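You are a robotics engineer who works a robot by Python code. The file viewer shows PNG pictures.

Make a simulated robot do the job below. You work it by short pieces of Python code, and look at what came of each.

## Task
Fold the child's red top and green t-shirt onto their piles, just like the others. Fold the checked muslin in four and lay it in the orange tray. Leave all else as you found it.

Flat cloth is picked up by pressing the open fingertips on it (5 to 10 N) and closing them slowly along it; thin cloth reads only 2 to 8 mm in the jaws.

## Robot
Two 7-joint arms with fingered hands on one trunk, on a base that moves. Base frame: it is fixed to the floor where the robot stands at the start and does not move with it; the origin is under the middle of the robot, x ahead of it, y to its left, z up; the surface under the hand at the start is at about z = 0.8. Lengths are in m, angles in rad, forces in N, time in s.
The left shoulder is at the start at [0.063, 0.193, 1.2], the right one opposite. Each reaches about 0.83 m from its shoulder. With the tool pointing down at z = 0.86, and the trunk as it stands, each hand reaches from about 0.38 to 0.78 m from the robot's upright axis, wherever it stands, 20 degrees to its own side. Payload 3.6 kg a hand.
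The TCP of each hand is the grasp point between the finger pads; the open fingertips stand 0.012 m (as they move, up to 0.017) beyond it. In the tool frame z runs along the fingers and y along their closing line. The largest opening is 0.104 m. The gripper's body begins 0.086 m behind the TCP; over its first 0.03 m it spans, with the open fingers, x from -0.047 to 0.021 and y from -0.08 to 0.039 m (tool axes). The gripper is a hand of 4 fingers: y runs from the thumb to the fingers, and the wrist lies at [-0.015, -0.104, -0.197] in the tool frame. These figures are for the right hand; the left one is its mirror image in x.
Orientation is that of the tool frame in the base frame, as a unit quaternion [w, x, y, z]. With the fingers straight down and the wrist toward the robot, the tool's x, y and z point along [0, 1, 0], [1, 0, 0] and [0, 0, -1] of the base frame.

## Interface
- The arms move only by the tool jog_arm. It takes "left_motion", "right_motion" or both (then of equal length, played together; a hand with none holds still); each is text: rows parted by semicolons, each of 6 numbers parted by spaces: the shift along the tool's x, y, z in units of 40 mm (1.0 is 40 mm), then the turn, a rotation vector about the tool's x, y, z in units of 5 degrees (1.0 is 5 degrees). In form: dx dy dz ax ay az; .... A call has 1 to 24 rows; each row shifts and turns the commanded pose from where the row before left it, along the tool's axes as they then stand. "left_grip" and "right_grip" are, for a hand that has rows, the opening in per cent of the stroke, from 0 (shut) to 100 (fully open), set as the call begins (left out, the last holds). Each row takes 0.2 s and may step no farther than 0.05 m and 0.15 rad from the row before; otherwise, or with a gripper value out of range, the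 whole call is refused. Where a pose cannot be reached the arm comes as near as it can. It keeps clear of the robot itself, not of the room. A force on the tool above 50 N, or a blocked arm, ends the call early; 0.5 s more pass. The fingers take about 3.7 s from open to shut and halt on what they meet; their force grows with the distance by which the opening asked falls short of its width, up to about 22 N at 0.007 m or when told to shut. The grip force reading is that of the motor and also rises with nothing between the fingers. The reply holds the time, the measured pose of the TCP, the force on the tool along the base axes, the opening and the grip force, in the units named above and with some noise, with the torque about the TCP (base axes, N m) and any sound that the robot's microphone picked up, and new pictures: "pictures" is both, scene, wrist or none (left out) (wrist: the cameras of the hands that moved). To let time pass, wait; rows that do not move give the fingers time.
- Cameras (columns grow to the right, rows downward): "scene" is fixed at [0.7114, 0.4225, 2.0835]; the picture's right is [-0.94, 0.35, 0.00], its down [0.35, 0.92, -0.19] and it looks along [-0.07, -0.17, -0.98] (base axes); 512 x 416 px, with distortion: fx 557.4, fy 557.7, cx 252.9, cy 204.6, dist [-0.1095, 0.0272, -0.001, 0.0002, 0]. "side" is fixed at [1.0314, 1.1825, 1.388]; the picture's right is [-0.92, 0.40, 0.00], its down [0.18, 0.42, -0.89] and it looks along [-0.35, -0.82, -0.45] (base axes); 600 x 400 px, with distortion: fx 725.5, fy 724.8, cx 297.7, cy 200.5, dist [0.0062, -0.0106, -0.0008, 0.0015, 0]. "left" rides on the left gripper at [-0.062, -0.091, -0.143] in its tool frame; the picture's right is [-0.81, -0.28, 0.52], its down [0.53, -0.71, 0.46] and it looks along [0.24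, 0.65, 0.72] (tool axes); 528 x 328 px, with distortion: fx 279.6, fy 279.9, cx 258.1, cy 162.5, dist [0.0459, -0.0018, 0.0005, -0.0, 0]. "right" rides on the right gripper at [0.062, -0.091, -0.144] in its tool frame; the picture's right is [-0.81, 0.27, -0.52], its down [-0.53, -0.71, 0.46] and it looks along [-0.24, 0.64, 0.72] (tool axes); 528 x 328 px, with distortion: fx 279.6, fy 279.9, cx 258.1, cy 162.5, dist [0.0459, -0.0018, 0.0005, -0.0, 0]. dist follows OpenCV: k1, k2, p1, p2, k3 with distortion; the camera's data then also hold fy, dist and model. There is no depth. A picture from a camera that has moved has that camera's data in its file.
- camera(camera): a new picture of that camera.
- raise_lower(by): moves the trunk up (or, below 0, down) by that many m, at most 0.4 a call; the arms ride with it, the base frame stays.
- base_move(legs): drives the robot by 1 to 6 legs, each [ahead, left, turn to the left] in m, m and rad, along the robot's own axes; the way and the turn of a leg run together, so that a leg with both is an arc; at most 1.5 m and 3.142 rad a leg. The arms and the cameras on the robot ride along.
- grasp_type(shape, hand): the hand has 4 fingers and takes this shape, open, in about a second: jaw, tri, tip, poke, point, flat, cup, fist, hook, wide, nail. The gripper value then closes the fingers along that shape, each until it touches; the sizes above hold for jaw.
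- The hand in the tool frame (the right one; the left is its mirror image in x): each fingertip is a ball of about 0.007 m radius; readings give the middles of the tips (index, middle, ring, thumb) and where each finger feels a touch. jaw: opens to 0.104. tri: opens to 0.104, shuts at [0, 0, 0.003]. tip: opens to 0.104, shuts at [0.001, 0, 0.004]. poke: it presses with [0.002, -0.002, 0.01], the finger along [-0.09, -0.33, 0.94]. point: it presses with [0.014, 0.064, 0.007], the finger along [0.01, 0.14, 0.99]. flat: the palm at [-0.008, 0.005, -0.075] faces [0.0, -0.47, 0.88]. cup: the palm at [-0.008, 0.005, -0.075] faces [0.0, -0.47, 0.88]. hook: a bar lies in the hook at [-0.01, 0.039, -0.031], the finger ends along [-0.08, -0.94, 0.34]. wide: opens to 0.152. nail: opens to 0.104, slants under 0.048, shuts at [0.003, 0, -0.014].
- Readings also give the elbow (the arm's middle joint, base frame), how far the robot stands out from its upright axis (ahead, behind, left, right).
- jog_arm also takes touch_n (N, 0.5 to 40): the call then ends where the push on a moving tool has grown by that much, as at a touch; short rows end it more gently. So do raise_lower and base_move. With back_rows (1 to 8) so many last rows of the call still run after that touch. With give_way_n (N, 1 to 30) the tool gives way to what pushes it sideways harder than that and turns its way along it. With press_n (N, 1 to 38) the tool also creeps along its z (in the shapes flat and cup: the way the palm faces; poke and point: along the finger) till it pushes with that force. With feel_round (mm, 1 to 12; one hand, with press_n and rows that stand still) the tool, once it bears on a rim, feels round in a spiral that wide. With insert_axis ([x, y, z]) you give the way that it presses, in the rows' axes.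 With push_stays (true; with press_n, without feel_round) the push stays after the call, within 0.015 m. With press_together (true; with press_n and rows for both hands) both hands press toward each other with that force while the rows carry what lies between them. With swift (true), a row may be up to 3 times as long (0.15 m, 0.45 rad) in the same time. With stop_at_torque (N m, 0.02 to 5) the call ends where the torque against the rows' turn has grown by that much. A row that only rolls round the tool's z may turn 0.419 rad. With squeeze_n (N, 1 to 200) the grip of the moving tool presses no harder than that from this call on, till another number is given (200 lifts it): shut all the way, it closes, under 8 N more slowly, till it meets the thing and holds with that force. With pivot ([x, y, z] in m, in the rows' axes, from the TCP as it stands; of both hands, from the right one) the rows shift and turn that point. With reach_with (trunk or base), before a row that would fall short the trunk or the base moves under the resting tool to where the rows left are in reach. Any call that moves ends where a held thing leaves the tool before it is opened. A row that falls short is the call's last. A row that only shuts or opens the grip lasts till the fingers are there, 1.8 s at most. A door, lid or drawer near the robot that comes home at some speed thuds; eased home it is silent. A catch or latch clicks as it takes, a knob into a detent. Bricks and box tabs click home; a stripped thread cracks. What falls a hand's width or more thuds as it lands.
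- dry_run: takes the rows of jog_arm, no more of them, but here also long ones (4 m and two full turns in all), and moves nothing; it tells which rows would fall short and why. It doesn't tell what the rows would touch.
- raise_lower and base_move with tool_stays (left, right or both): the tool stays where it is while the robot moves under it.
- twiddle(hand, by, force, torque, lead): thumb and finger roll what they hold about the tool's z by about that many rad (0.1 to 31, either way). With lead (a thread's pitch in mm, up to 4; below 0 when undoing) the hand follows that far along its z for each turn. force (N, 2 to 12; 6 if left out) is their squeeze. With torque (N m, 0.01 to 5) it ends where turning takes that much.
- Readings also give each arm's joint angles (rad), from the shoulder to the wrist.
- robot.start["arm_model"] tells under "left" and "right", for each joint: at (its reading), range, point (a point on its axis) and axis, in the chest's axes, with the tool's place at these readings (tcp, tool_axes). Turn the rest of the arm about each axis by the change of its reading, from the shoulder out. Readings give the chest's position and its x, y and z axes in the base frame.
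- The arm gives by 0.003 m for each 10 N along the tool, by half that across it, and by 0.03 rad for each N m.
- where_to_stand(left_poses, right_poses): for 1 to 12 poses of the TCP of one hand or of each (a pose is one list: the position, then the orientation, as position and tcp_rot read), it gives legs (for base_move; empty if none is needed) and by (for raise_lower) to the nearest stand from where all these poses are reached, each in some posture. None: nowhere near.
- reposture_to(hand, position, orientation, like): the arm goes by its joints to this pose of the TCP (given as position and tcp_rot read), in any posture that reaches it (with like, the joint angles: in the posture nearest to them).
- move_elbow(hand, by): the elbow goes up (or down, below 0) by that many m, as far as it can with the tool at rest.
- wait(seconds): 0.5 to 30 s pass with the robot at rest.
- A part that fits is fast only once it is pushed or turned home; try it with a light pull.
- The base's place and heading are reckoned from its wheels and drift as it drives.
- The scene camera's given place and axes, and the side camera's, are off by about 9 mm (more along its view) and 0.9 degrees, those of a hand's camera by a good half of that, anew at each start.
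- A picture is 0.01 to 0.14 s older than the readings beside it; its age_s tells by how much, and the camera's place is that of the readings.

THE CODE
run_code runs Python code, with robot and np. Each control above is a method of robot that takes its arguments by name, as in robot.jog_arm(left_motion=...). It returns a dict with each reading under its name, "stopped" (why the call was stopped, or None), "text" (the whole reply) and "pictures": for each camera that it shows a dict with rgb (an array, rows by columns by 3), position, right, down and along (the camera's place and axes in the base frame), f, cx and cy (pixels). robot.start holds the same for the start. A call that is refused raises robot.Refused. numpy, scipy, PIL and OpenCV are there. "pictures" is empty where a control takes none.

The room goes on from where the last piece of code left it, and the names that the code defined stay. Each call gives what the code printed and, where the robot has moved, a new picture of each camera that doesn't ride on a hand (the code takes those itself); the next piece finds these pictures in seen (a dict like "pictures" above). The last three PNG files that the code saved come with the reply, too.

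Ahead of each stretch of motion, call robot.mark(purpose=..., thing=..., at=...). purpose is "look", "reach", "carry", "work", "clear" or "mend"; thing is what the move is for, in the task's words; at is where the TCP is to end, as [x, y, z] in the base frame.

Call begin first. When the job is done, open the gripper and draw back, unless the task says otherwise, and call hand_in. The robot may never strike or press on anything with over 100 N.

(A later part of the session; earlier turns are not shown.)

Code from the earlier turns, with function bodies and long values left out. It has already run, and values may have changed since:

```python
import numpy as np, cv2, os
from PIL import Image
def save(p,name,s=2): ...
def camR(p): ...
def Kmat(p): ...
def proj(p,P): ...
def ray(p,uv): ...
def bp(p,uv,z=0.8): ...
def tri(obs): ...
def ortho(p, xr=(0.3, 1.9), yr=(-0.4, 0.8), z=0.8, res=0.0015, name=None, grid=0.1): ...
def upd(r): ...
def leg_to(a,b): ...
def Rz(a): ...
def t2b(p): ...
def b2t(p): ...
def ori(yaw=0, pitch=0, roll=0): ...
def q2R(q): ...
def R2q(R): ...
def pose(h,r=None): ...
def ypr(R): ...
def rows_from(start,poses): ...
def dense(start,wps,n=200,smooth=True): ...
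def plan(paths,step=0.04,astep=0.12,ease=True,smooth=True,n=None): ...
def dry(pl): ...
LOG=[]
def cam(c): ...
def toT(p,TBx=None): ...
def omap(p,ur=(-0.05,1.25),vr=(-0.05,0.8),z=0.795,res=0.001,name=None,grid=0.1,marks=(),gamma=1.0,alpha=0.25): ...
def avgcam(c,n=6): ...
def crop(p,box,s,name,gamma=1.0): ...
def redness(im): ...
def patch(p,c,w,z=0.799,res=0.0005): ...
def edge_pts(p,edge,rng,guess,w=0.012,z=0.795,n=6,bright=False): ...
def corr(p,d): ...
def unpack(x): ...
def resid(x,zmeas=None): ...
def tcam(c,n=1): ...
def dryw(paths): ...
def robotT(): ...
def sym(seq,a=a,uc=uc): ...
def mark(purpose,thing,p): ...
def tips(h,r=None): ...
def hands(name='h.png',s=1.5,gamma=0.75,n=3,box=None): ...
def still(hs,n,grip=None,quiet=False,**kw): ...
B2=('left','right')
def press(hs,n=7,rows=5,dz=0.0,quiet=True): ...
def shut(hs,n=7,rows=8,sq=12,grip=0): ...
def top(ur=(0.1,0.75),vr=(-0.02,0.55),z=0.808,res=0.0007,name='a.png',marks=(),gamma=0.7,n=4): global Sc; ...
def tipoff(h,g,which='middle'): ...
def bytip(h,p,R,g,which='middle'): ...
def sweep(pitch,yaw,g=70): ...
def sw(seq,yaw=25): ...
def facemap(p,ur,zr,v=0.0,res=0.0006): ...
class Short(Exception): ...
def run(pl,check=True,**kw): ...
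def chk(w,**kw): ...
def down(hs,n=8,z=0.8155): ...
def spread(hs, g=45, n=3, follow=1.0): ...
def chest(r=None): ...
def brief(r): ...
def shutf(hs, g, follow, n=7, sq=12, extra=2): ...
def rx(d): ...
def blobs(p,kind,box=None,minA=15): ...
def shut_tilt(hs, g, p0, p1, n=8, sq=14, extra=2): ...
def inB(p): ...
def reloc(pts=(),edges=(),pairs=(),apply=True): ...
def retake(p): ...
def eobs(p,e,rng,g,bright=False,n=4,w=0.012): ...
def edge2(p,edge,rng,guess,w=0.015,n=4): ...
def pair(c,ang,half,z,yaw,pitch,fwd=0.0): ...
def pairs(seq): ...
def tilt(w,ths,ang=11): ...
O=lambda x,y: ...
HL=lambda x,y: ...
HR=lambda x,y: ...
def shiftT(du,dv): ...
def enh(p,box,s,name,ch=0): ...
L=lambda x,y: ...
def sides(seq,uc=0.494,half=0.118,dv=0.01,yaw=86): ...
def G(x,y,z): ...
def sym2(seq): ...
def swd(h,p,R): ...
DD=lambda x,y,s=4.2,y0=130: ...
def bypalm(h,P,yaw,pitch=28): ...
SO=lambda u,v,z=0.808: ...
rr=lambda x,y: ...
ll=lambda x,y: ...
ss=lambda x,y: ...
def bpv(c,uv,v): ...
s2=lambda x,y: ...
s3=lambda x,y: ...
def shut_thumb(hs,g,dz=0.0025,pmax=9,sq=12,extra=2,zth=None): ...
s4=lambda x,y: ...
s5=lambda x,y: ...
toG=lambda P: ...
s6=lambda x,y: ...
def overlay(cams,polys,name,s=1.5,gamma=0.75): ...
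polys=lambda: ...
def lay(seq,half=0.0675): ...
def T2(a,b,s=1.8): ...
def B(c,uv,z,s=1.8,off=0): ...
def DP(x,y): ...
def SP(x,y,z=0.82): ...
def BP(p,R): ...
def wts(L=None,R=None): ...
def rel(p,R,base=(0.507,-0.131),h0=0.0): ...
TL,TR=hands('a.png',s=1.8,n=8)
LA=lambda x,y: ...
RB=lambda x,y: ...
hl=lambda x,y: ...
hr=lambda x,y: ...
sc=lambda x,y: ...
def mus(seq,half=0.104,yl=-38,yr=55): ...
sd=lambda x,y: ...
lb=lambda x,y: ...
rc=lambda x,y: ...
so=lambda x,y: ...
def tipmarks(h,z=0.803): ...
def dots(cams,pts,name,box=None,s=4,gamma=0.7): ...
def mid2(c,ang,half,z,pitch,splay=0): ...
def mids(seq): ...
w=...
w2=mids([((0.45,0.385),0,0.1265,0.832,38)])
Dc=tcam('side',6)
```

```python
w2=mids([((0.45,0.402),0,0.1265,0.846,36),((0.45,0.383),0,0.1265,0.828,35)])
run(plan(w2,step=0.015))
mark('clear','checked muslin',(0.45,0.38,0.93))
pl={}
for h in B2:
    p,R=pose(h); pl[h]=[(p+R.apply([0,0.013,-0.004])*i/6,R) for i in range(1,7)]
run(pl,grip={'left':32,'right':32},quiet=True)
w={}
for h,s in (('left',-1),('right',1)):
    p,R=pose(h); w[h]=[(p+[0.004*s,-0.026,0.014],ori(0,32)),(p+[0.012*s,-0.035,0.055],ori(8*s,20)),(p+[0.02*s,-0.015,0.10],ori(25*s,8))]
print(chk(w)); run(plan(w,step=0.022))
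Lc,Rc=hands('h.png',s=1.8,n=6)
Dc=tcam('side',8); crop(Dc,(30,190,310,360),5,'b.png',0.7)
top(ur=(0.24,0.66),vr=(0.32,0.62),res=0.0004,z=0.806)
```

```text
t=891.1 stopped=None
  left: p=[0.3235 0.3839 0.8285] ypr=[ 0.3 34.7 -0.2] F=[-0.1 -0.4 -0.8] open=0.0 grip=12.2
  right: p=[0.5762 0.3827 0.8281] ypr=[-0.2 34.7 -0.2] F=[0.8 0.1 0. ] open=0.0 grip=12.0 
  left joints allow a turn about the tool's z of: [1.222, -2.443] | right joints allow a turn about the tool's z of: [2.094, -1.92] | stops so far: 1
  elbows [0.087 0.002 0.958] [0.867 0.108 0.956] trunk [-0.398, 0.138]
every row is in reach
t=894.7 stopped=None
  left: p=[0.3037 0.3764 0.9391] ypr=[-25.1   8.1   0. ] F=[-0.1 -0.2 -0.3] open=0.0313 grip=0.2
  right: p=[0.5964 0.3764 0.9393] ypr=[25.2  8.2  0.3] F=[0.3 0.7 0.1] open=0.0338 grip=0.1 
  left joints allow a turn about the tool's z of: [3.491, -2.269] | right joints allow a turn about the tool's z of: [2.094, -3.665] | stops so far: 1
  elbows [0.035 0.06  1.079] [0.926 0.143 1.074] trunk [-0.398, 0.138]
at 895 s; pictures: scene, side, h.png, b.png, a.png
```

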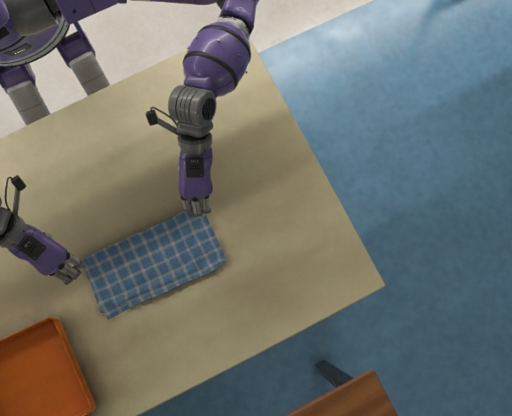

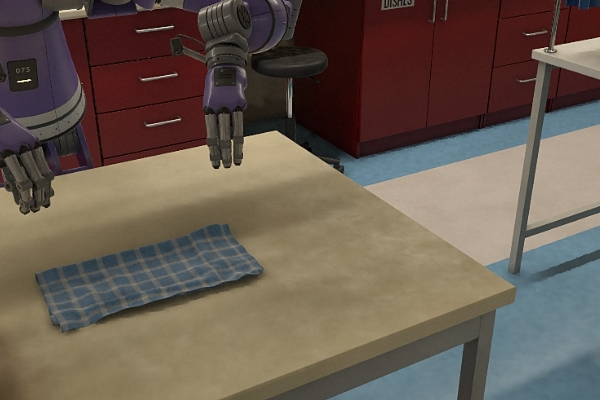

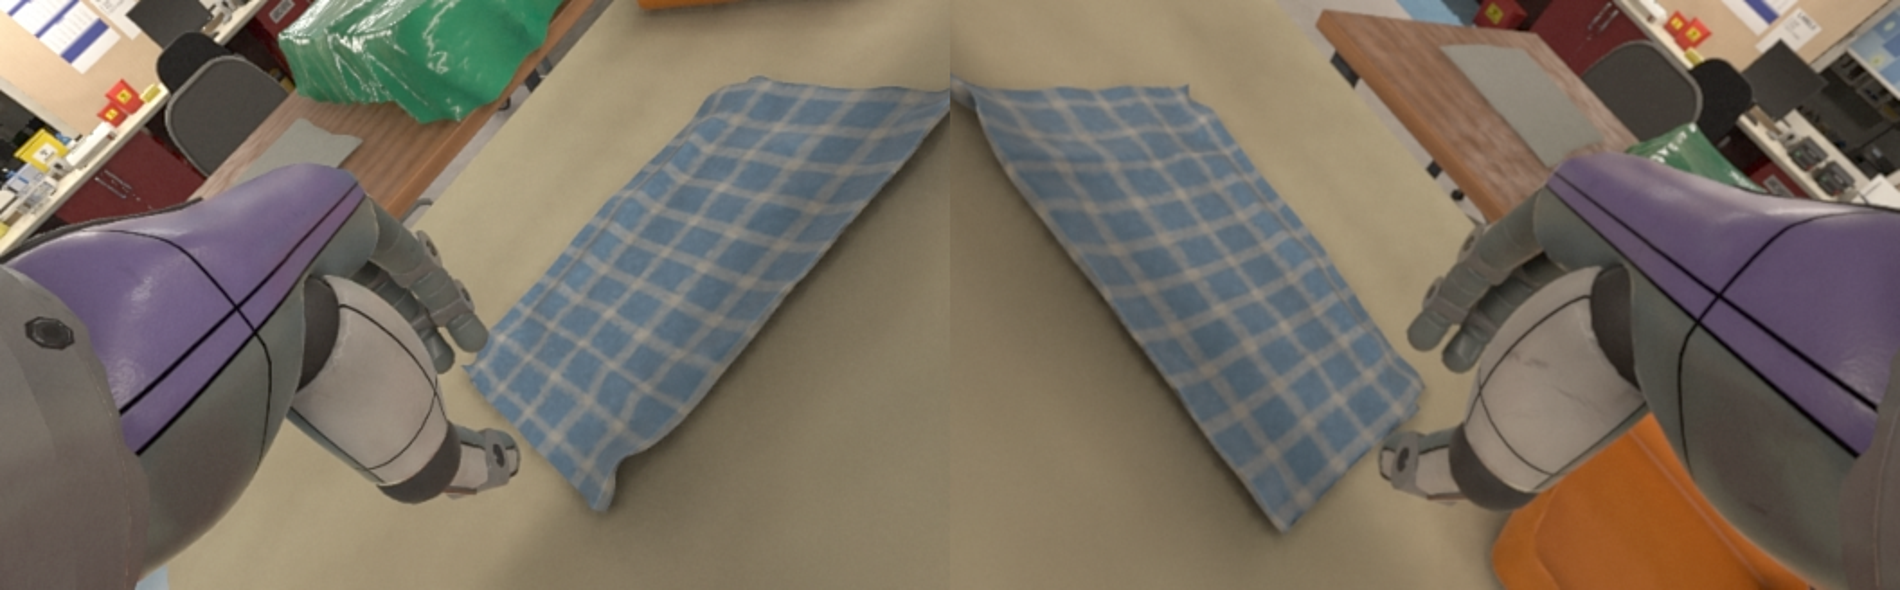

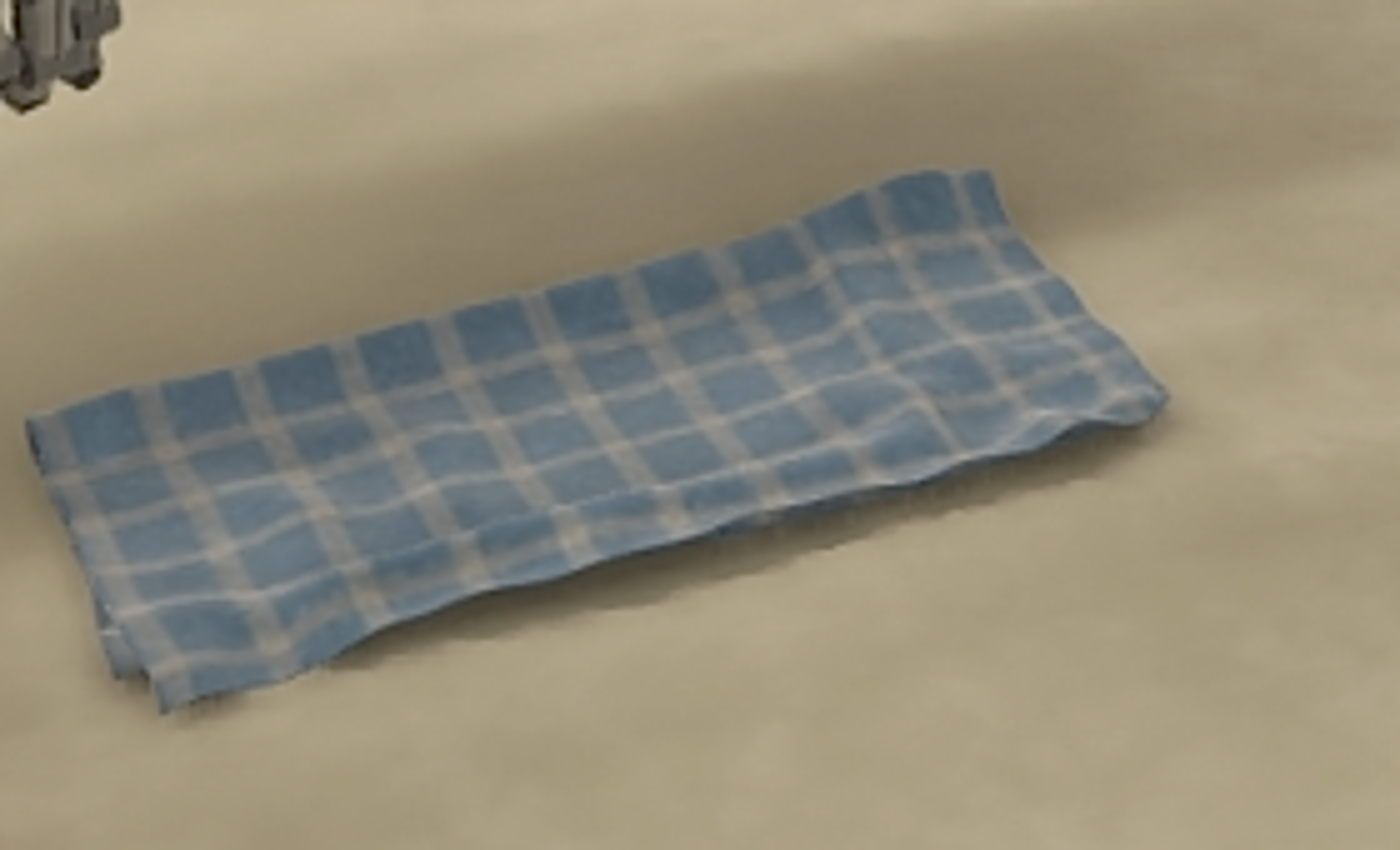

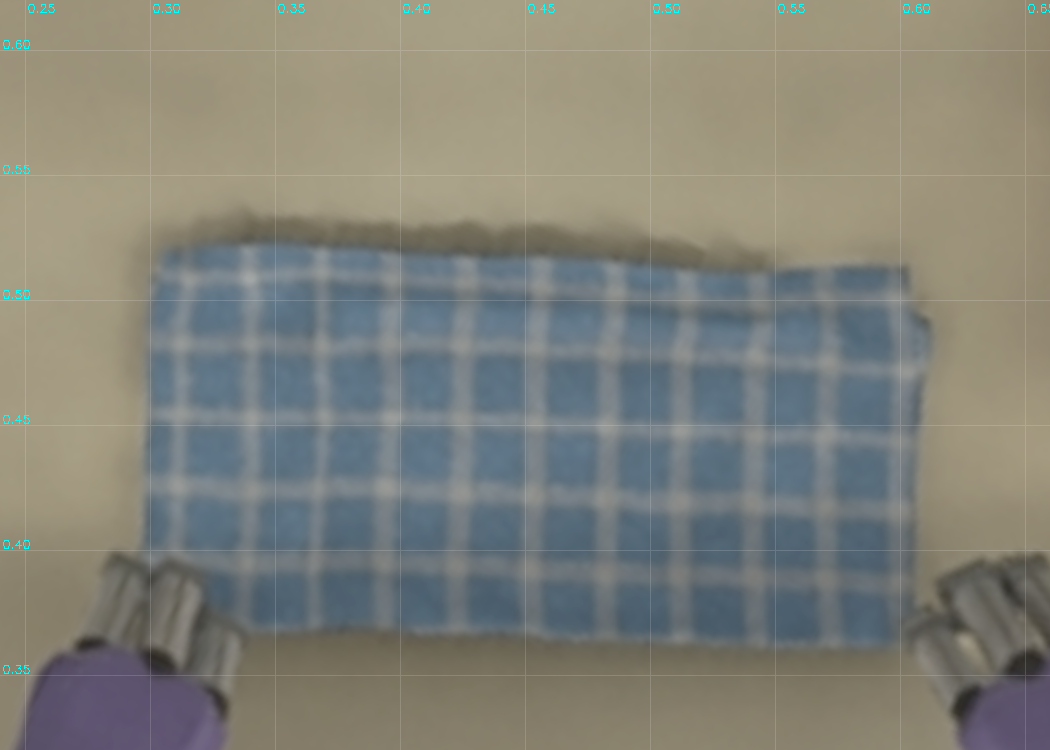

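```python
mark('reach','checked muslin',(0.4525,0.432,0.814))
w={'left':[((0.27,0.385,0.95),ori(-40,8)),((0.24,0.39,0.96),ori(-55,8))],'right':[((0.50,0.42,0.905),ori(65,3)),((0.4525,0.432,0.838),ori(88.2,0))]}
print(chk(w)); run(plan(w,step=0.03),grip={'right':60})
Lc,Rc=hands('h.png',s=1.8,n=8)
a=omap(Lc,ur=(0.28,0.63),vr=(0.34,0.54),z=0.808,res=0.0004,grid=0.02,gamma=0.65,alpha=0.15,marks=[(0.4525,0.432)])
b=omap(Rc,ur=(0.28,0.63),vr=(0.34,0.54),z=0.808,res=0.0004,grid=0.02,gamma=0.65,alpha=0.15,marks=[(0.4525,0.432)])
Image.fromarray(np.concatenate([a,b],1)).save('a.png')
```

```text
every row is in reach
t=897.4 stopped=None
  left: p=[0.2402 0.3897 0.9599] ypr=[-55.1   8.4   0.1] F=[-0.2 -0.   0. ] open=0.0313 grip=0.0
  right: p=[0.4526 0.4317 0.8372] ypr=[88.2 -0.2  0. ] F=[0.4 0.6 0.3] open=0.0602 grip=0.0 
  left joints allow a turn about the tool's z of: [2.618, -3.142] | right joints allow a turn about the tool's z of: [2.967, -0.524] | stops so far: 1
  elbows [0.029 0.057 1.095] [0.754 0.231 1.05 ] trunk [-0.398, 0.138]
at 897 s; pictures: scene, side, h.png, a.png
```

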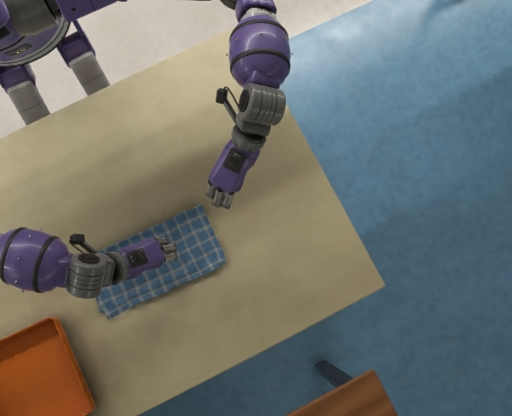

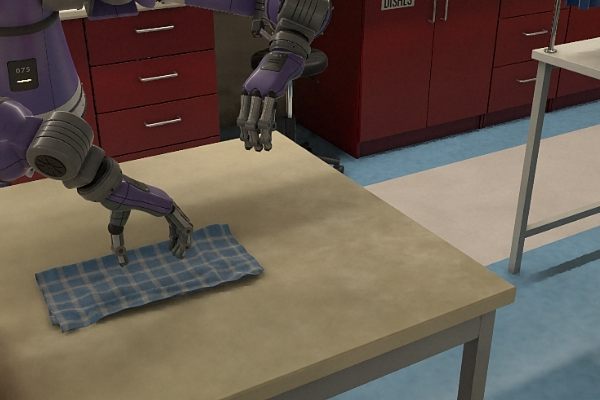

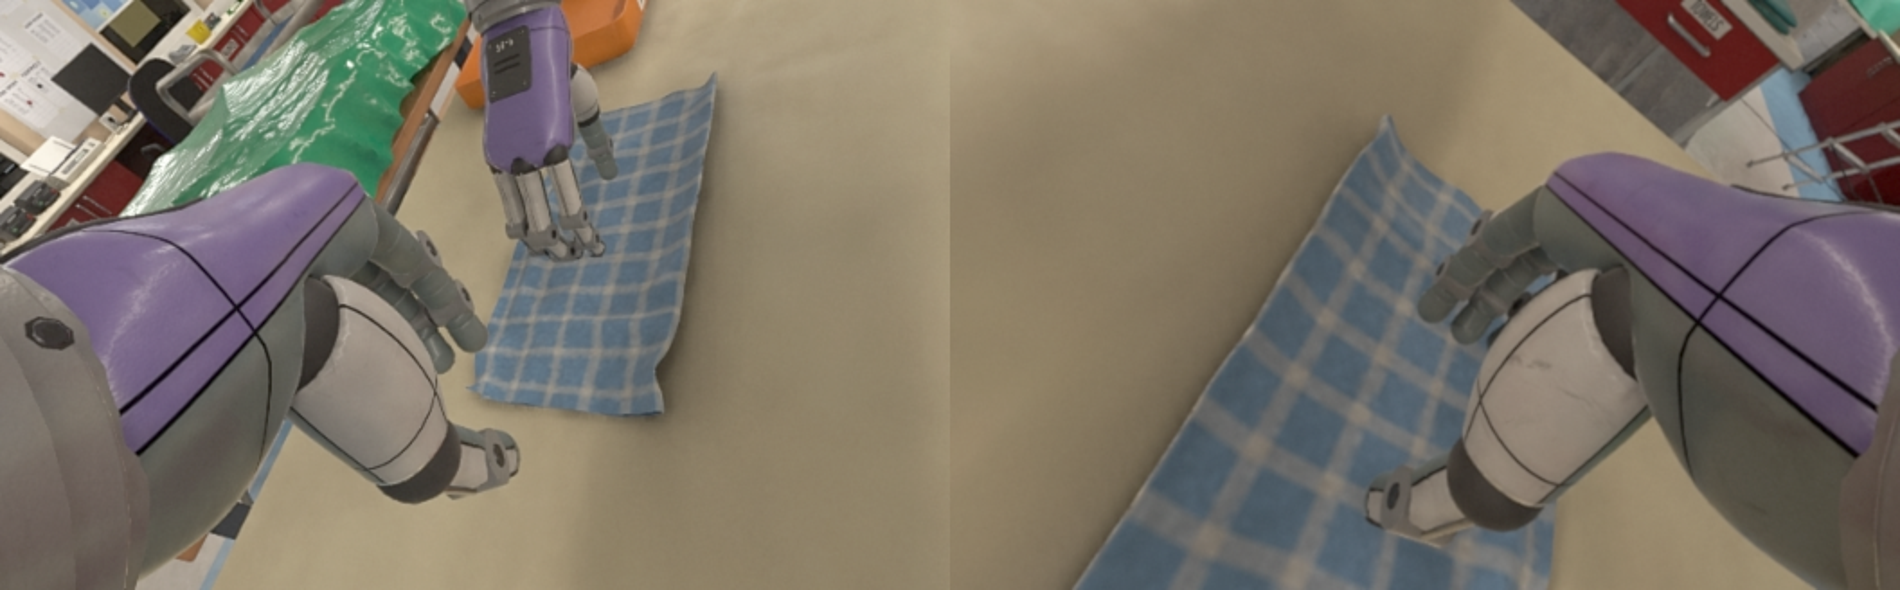

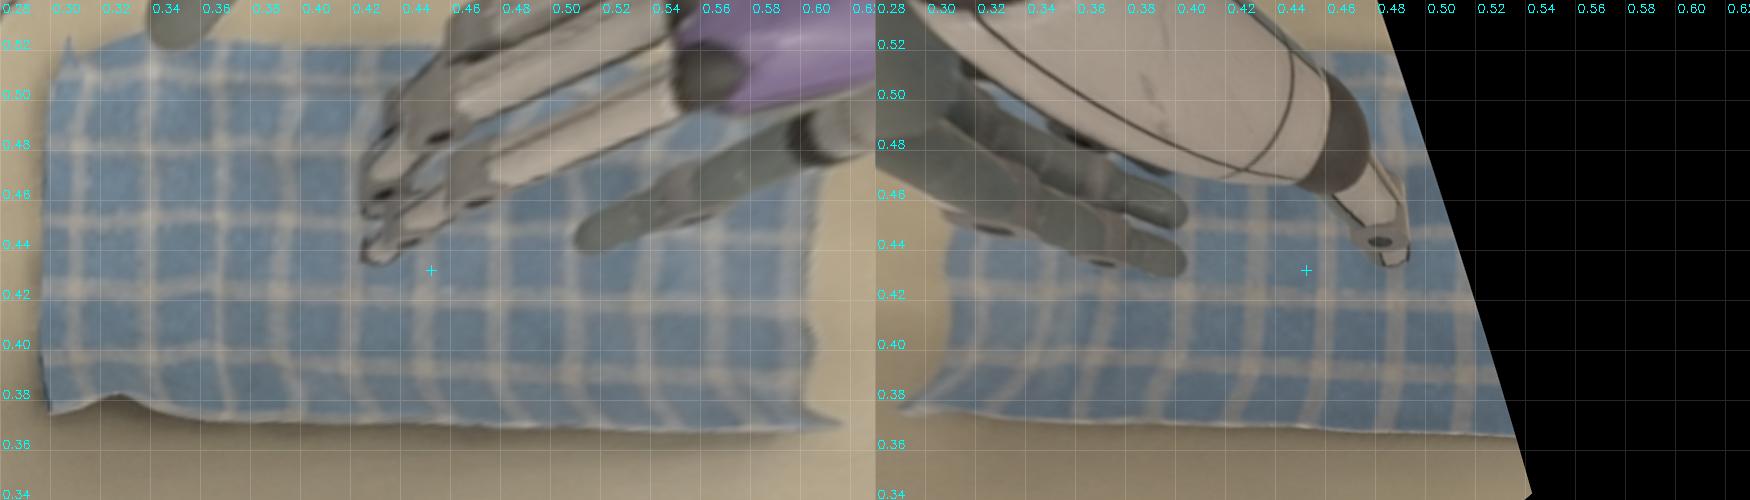

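```python
run(plan({'right':[((0.4525,0.433,0.82),ori(88.2,-0.6))]},step=0.012),quiet=True)
down(['right'],8)
shutf(['right'],60,0.0,n=8,sq=13)
La,Ra=hands('b.png',s=1.8,n=3)
mark('work','checked muslin',(0.4525,0.433,0.99))
p,R=pose('right')
run(plan({'right':[(p+[0,0,0.045],R)]},step=0.012))
Lc,Rc=hands('h.png',s=1.8,n=3)
Dc=tcam('side',6); crop(Dc,(30,170,310,360),5,'a.png',0.7)
```

```text
press right p [0.452  0.4331 0.8125] F [1.3 1.1 8.3] centre of load (tool) [ 0.01   0.03  -0.006] None
shut right p [0.4527 0.4328 0.8136] open 0.0 grip 13.2 F [1.7, 0.5, 8.0] tips [[0.005, 0.0031, 0.0043], [-0.0114, 0.0026, 0.0032], [-0.0271, 0.0001, 0.001], [-0.0012, -0.0115, 0.0029]] None 
t=906.3 stopped=None
  left: p=[0.2396 0.3896 0.9603] ypr=[-55.1   8.3   0.1] F=[-0.4  0.1  0.2] open=0.0313 grip=0.0
  right: p=[0.4534 0.4333 0.8538] ypr=[88.2 -0.5  0.1] F=[0.4 0.8 0. ] open=0.0 grip=12.9 
  right joints allow a turn about the tool's z of: [2.967, -0.698] | stops so far: 1
  elbows [0.028 0.056 1.095] [0.755 0.234 1.056] trunk [-0.398, 0.138]
at 906 s; pictures: scene, side, b.png, h.png, a.png
```

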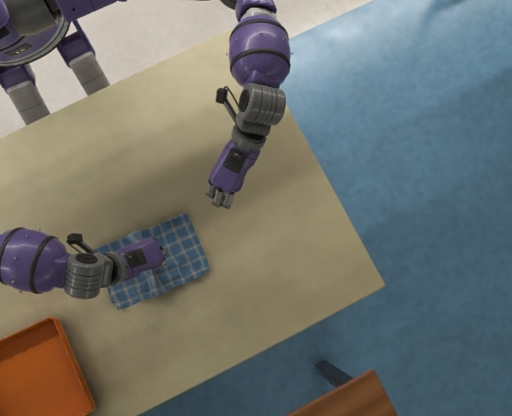

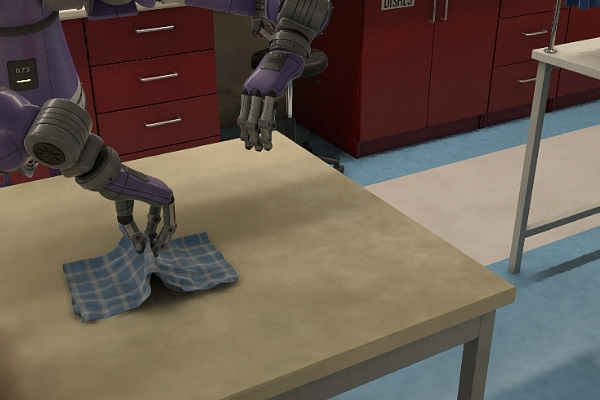

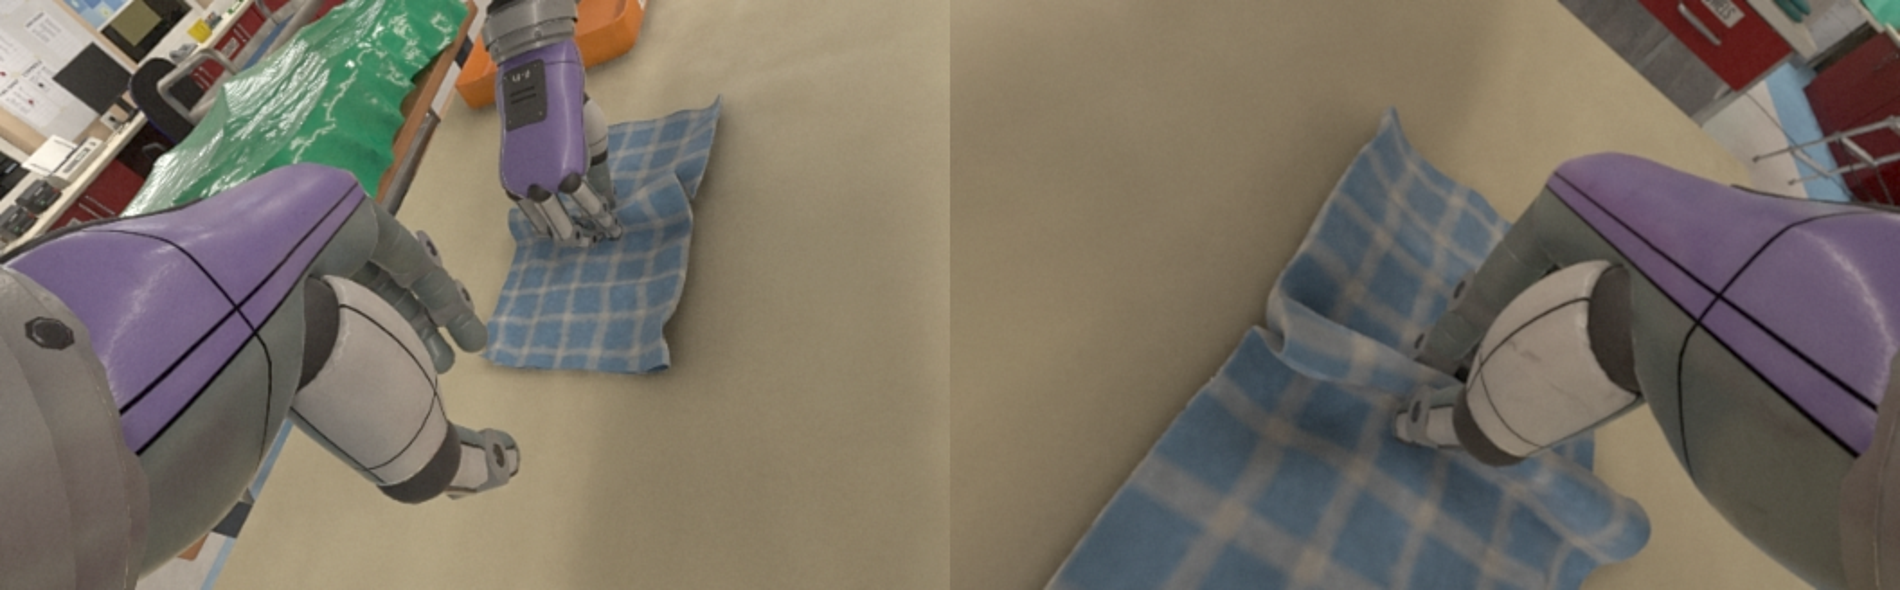

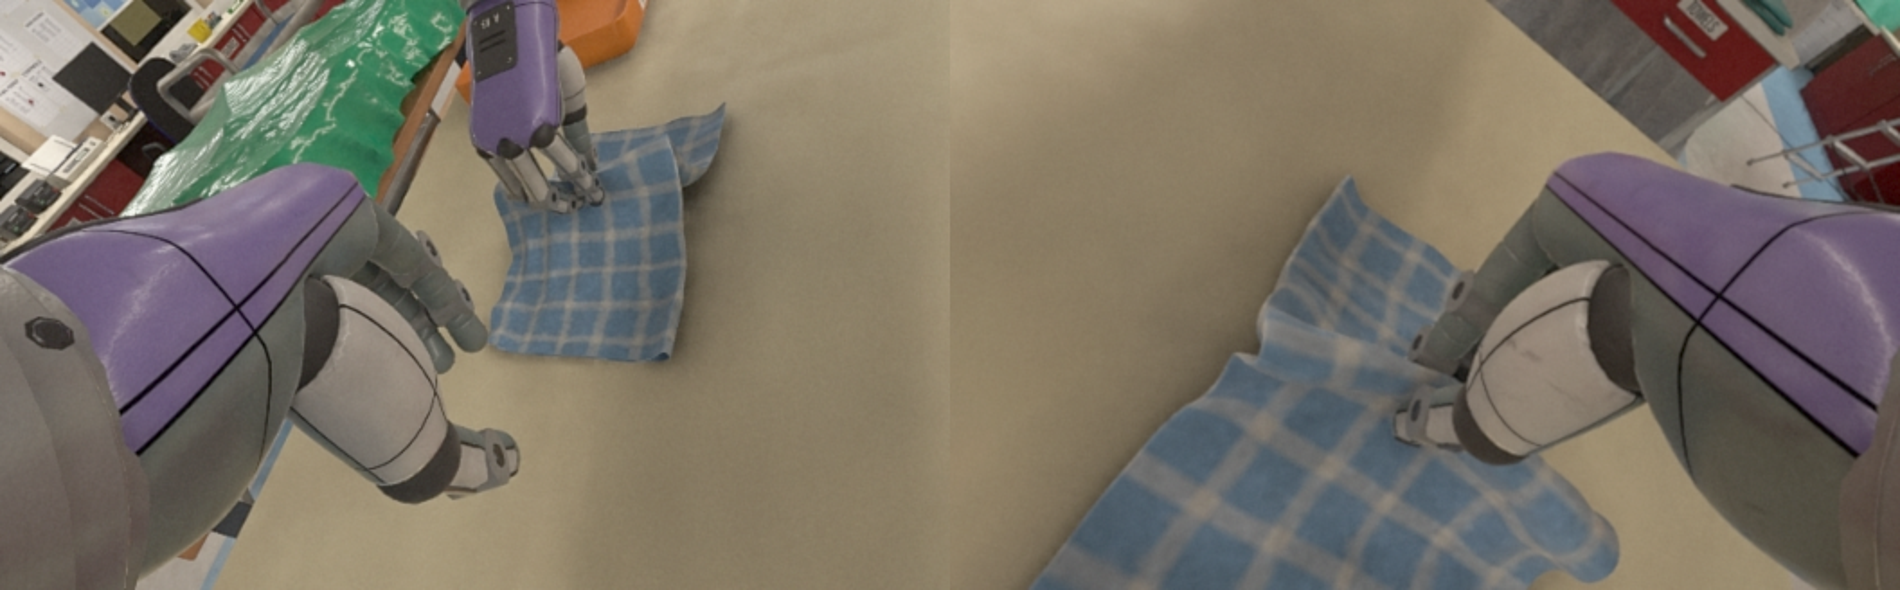

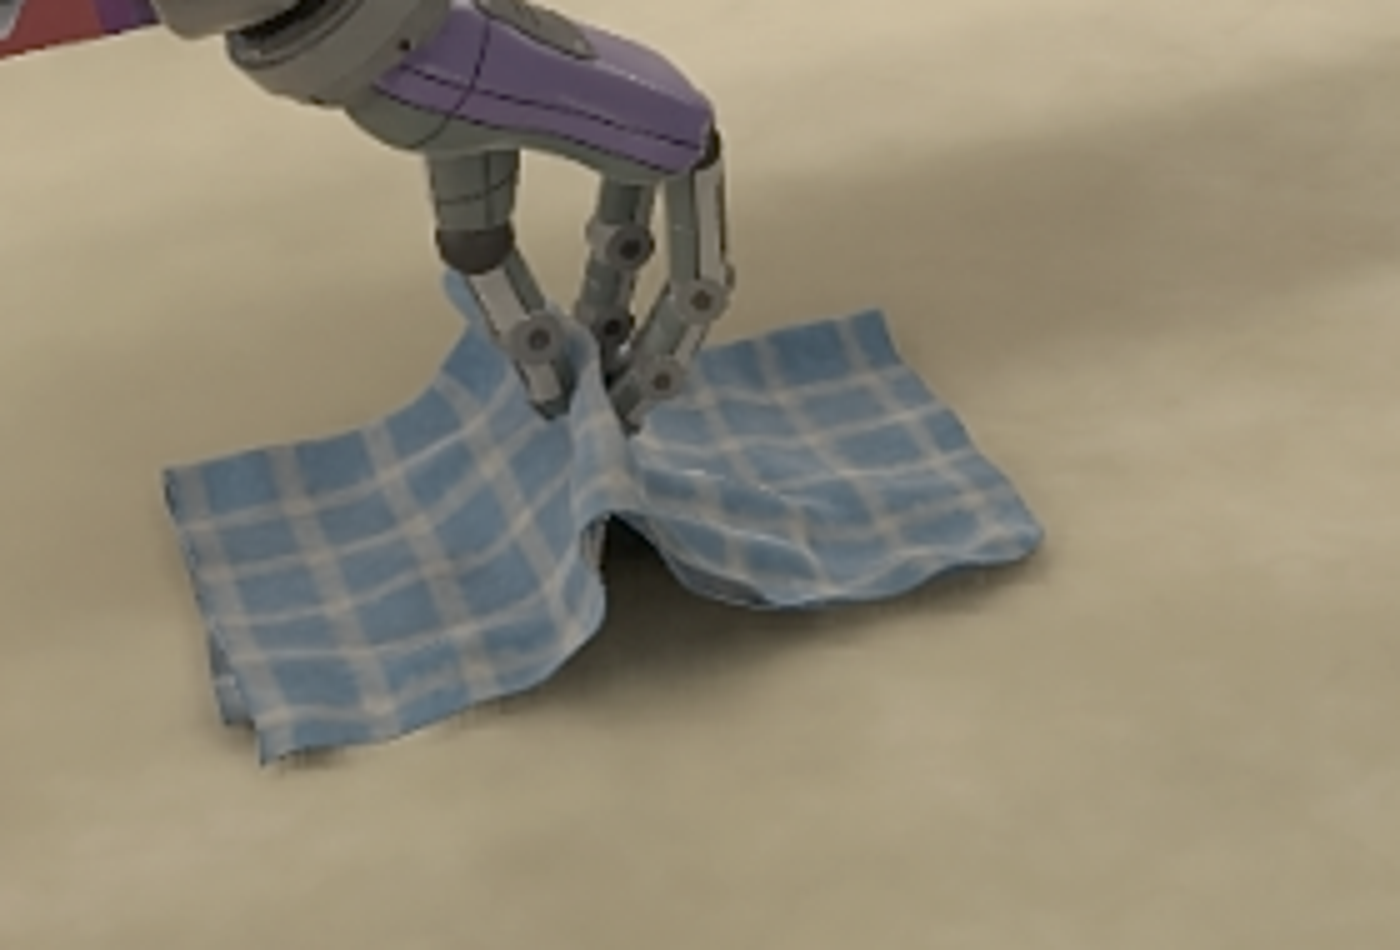

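```python
mark('carry','checked muslin',(0.817,0.535,0.857))
r=upd(robot.raise_lower(by=0.06)); LOG.append(r['text']); brief(r); print(chest())
p,R=pose('right')
w={'right':[((0.455,0.435,0.955),ori(85,0)),((0.50,0.475,1.0),ori(45,2))]}
print(chk(w)); run(plan(w,step=0.02,astep=0.1))
Lc,Rc=hands('h.png',s=1.8,n=8)
Dc=tcam('side',8); crop(Dc,(40,110,240,300),5.5,'a.png',0.7)
```

```text
t=907.6 stopped=None
  left: p=[0.24   0.3901 1.0197] ypr=[-55.1   8.4   0.1] F=[-0.2 -0.   0.6] open=0.0313 grip=0.0
  right: p=[0.4533 0.4326 0.9127] ypr=[88.2 -0.8 -0.1] F=[0.6 1.1 0.2] open=0.0 grip=12.7 
  stops so far: 1
  elbows [0.054 0.06  1.11 ] [0.711 0.202 1.078] trunk [-0.458, 0.078]
(array([ 0.5077, -0.0861,  1.2371]), np.float64(22.197476006267465), {'left': array([ 0.3156, -0.0635,  1.2295]), 'right': array([ 0.7007, -0.0717,  1.2296])})
every row is in reach
t=910.4 stopped=None
  left: p=[0.2401 0.3898 1.0203] ypr=[-55.    8.5   0.2] F=[-0.3  0.1  0.2] open=0.0313 grip=0.1
  right: p=[0.5007 0.4749 1.0017] ypr=[45.2  2.1 -0. ] F=[ 0.4  1.  -0.1] open=0.0 grip=13.2 
  right joints allow a turn about the tool's z of: [1.92, -1.047] | stops so far: 1
  elbows [0.053 0.06  1.11 ] [0.757 0.199 1.082] trunk [-0.458, 0.078]
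at 911 s; pictures: scene, side, h.png, a.png
```

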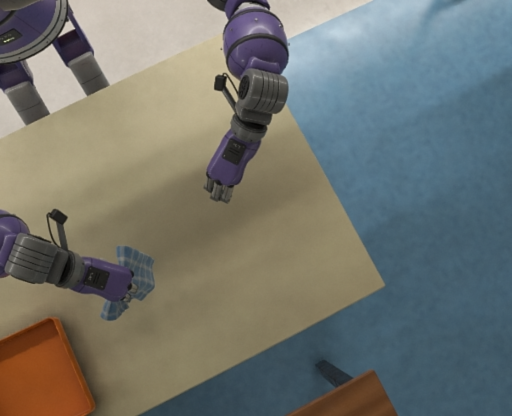

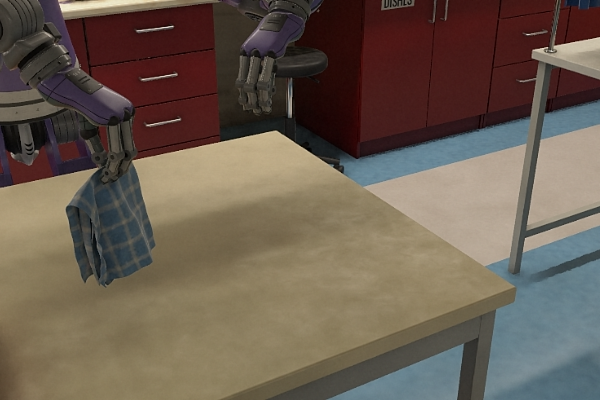

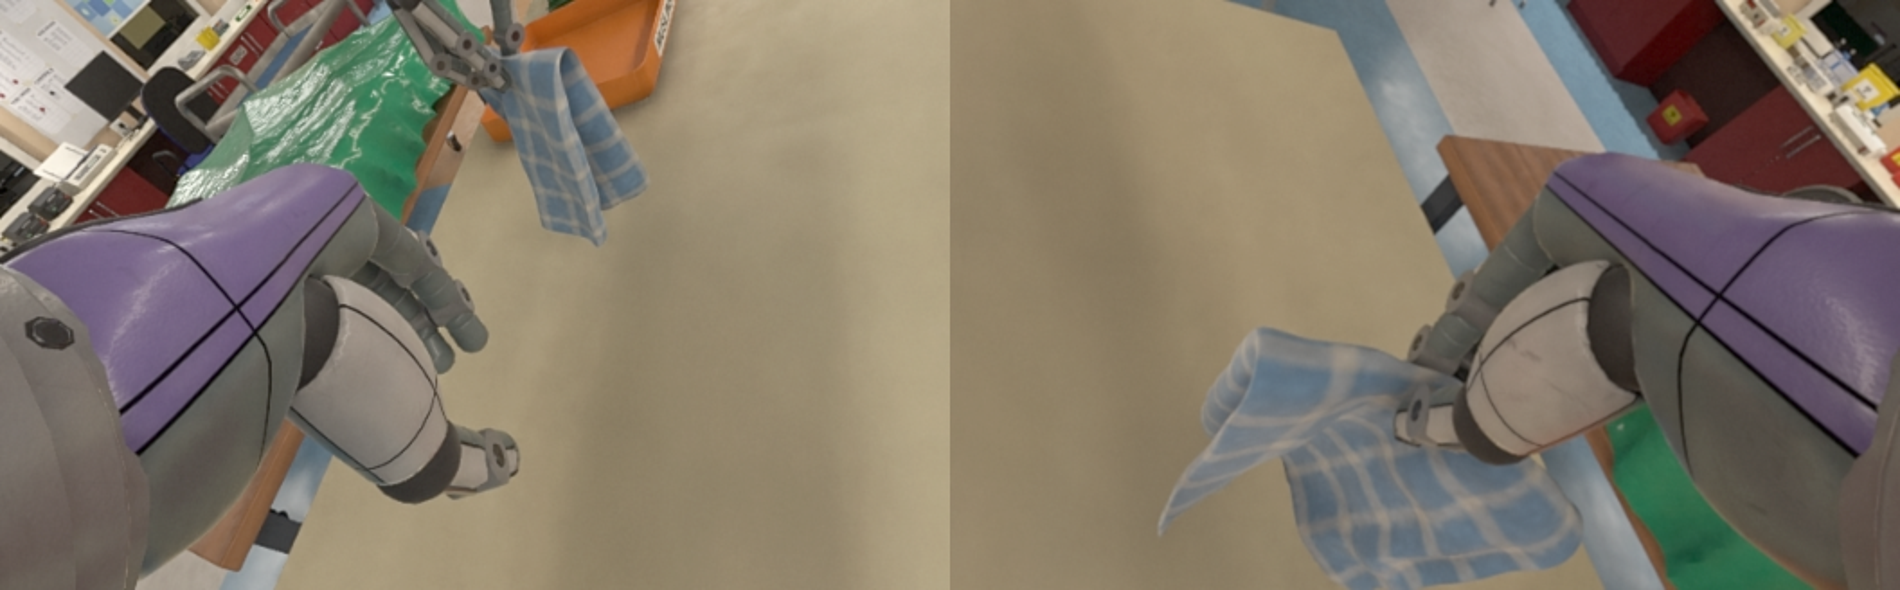

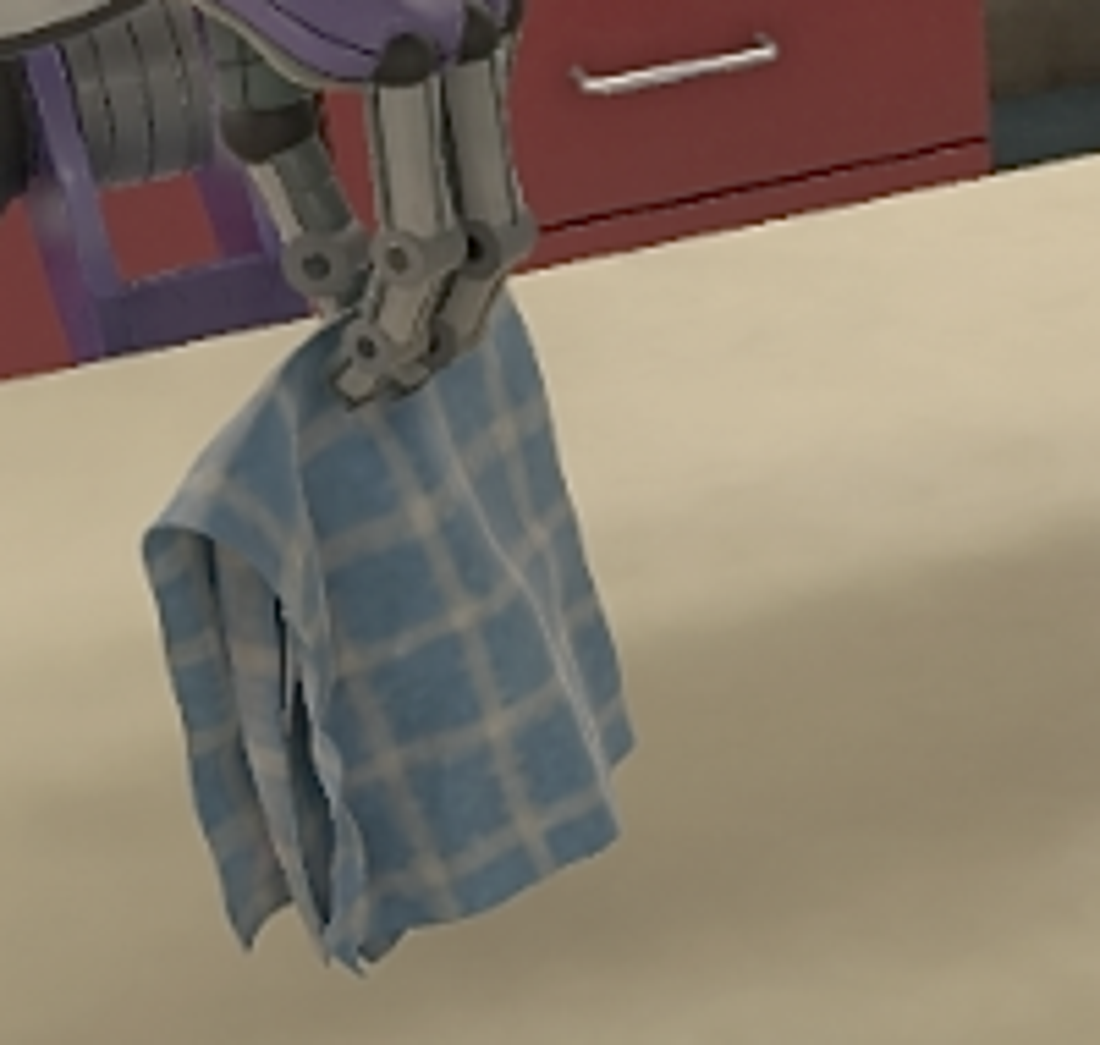

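```python
Sc=tcam('scene',8); crop(Sc,(80,230,175,335),9,'b.png',0.7)
crop(Lc,(250,10,380,150),7,'c.png',0.7)
sd=lambda x,y:(Dc,np.array([(x+0.5)/5.5+40-0.5,(y+0.5)/5.5+110-0.5]))
hl=lambda x,y:(Lc,np.array([(x+0.5)/1.8-0.5,(y+0.5)/1.8-0.5]))
hr=lambda x,y:(Rc,np.array([(x-950.4+0.5)/1.8-0.5,(y+0.5)/1.8-0.5]))
p,R=pose('right')
for nm,o in dict(Tfold=[hr(1160,532),hl(648,185)],Ffold=[hr(1203,415),hl(600,245),sd(632,745)],Fmid=[hl(542,225),sd(618,835)],crestIn=[hr(1255,330),hl(565,48)],crestOut=[hr(1580,520),sd(148,535)]).items():
    X,e=tri(o); print(nm,np.round(X,3),'tool',np.round(R.inv().apply(X-p),3),np.round(e,4))
im=omap(Sc,ur=(0.64,0.98),vr=(0.40,0.72),z=0.85,res=0.0005,grid=0.02,gamma=0.7,alpha=0.15); 
im2=omap(retake(TL),ur=(0.64,0.98),vr=(0.40,0.72),z=0.85,res=0.0005,grid=0.02,gamma=0.7,alpha=0.15)
Image.fromarray(np.concatenate([im,im2],1)).save('a.png')
```

```text
Tfold [0.502 0.413 0.86 ] tool [ 0.044 -0.05   0.139] [0.0009 0.0009]
Ffold [0.449 0.446 0.854] tool [0.057 0.011 0.148] [0.0047 0.0013 0.0039]
Fmid [0.47  0.504 0.866] tool [0.002 0.037 0.137] [0.0017 0.0017]
crestIn [0.473 0.415 1.012] tool [ 0.062 -0.023 -0.011] [0.0022 0.0022]
crestOut [0.571 0.53  0.989] tool [-0.088 -0.011  0.012] [0.0041 0.0041]
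at 911 s; pictures: b.png, c.png, a.png
```

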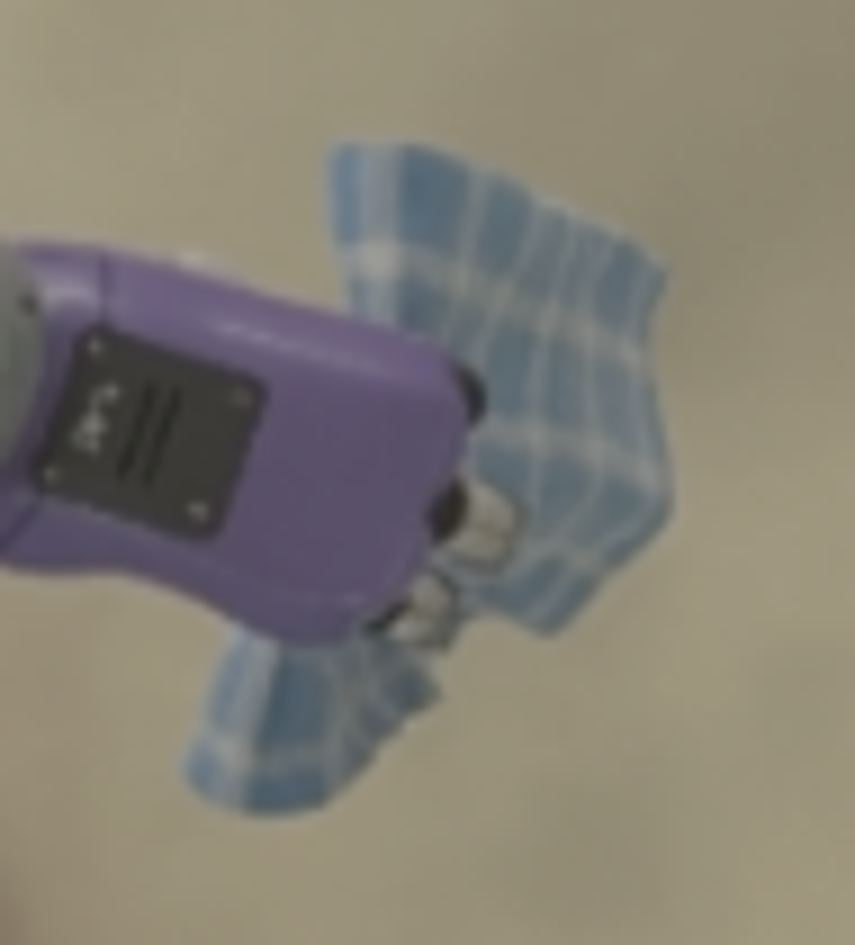

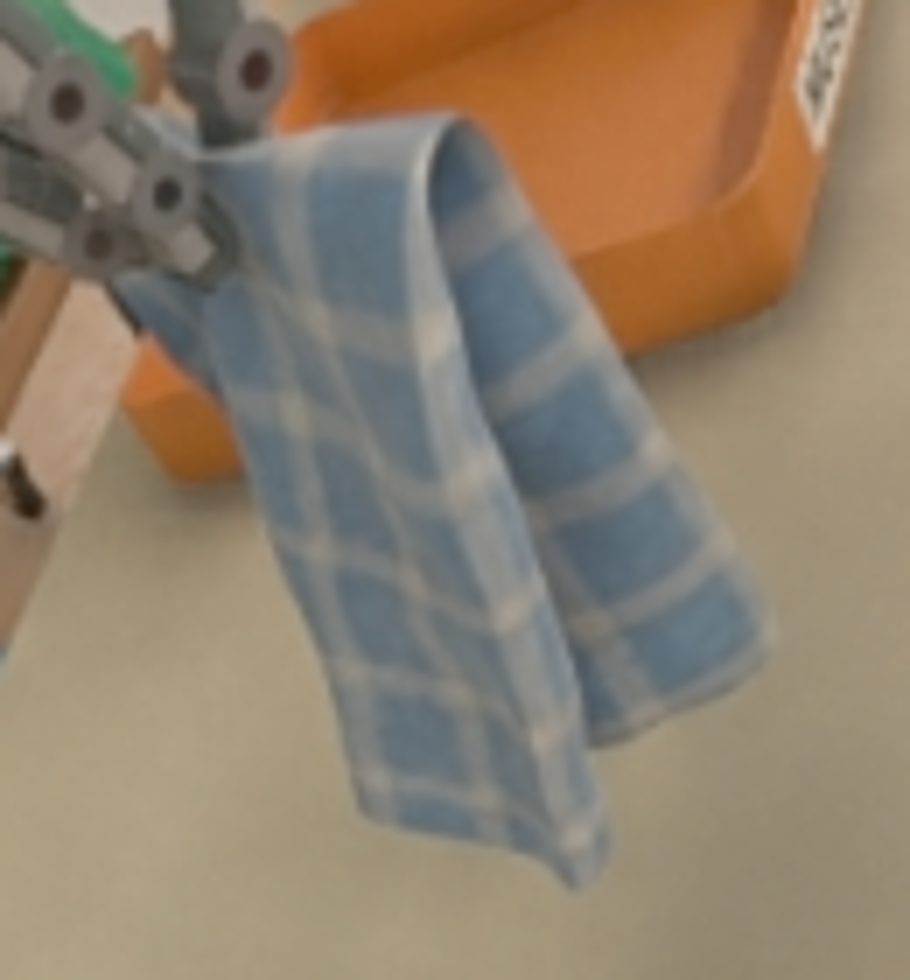

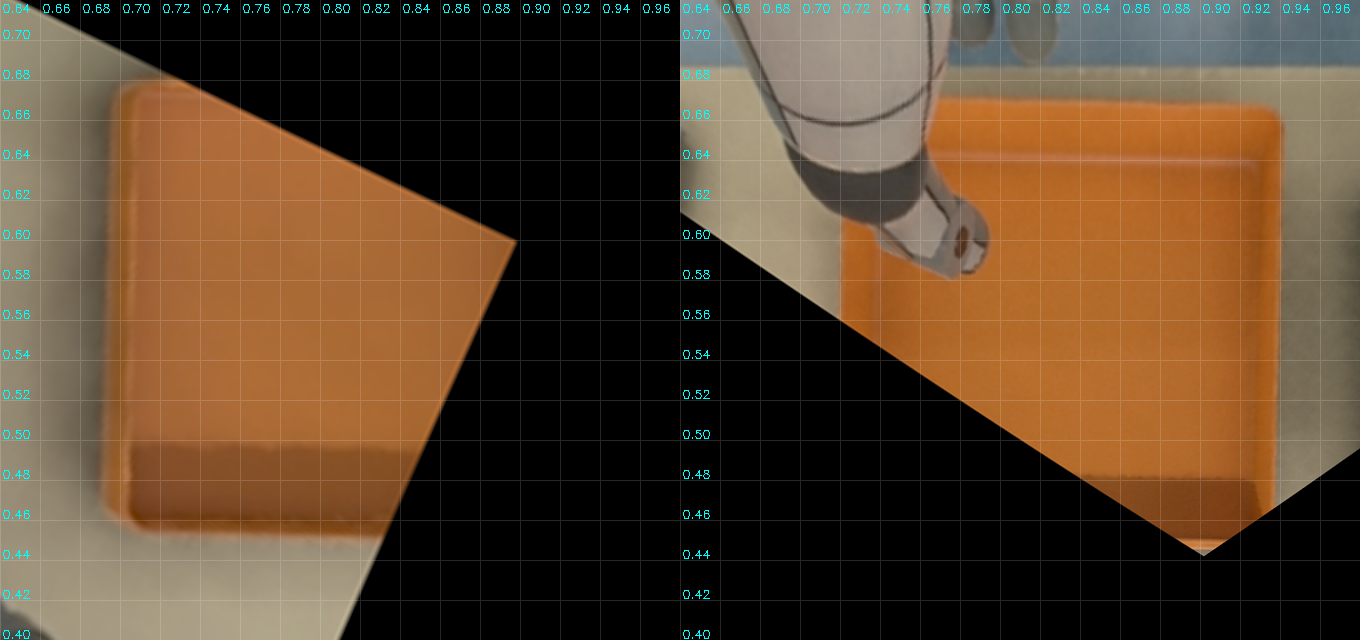

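```python
w={'right':[((0.65,0.545,1.035),ori(20,12)),((0.79,0.585,1.03),ori(1,24)),((0.805,0.595,0.985),ori(-1,30))]}
print([swd('right',*x) for x in w['right']],chk(w)); run(plan(w,step=0.028,astep=0.09))
Lc,Rc=hands('h.png',s=1.8,n=8)
Sc=tcam('scene',8); im=omap(Sc,ur=(0.66,0.92),vr=(0.42,0.70),z=0.83,res=0.0004,grid=0.02,gamma=0.7,alpha=0.15); Image.fromarray(im).save('a.png')
crop(Lc,(250,0,380,100),8,'c.png',0.7)
```

```text
[0.489, 0.498, 0.508] every row is in reach
t=914.1 stopped=None
  left: p=[0.2401 0.3898 1.0205] ypr=[-55.1   8.5   0.2] F=[-0.4  0.   0.2] open=0.0313 grip=0.1
  right: p=[0.8047 0.5939 0.9837] ypr=[-1.1 30.   0. ] F=[ 0.5  0.5 -0.1] open=0.0 grip=13.2 
  right joints allow a turn about the tool's z of: [1.92, -1.396] | stops so far: 1
  elbows [0.053 0.06  1.11 ] [0.856 0.125 1.042] trunk [-0.458, 0.078]
at 914 s; pictures: scene, side, h.png, a.png, c.png
```

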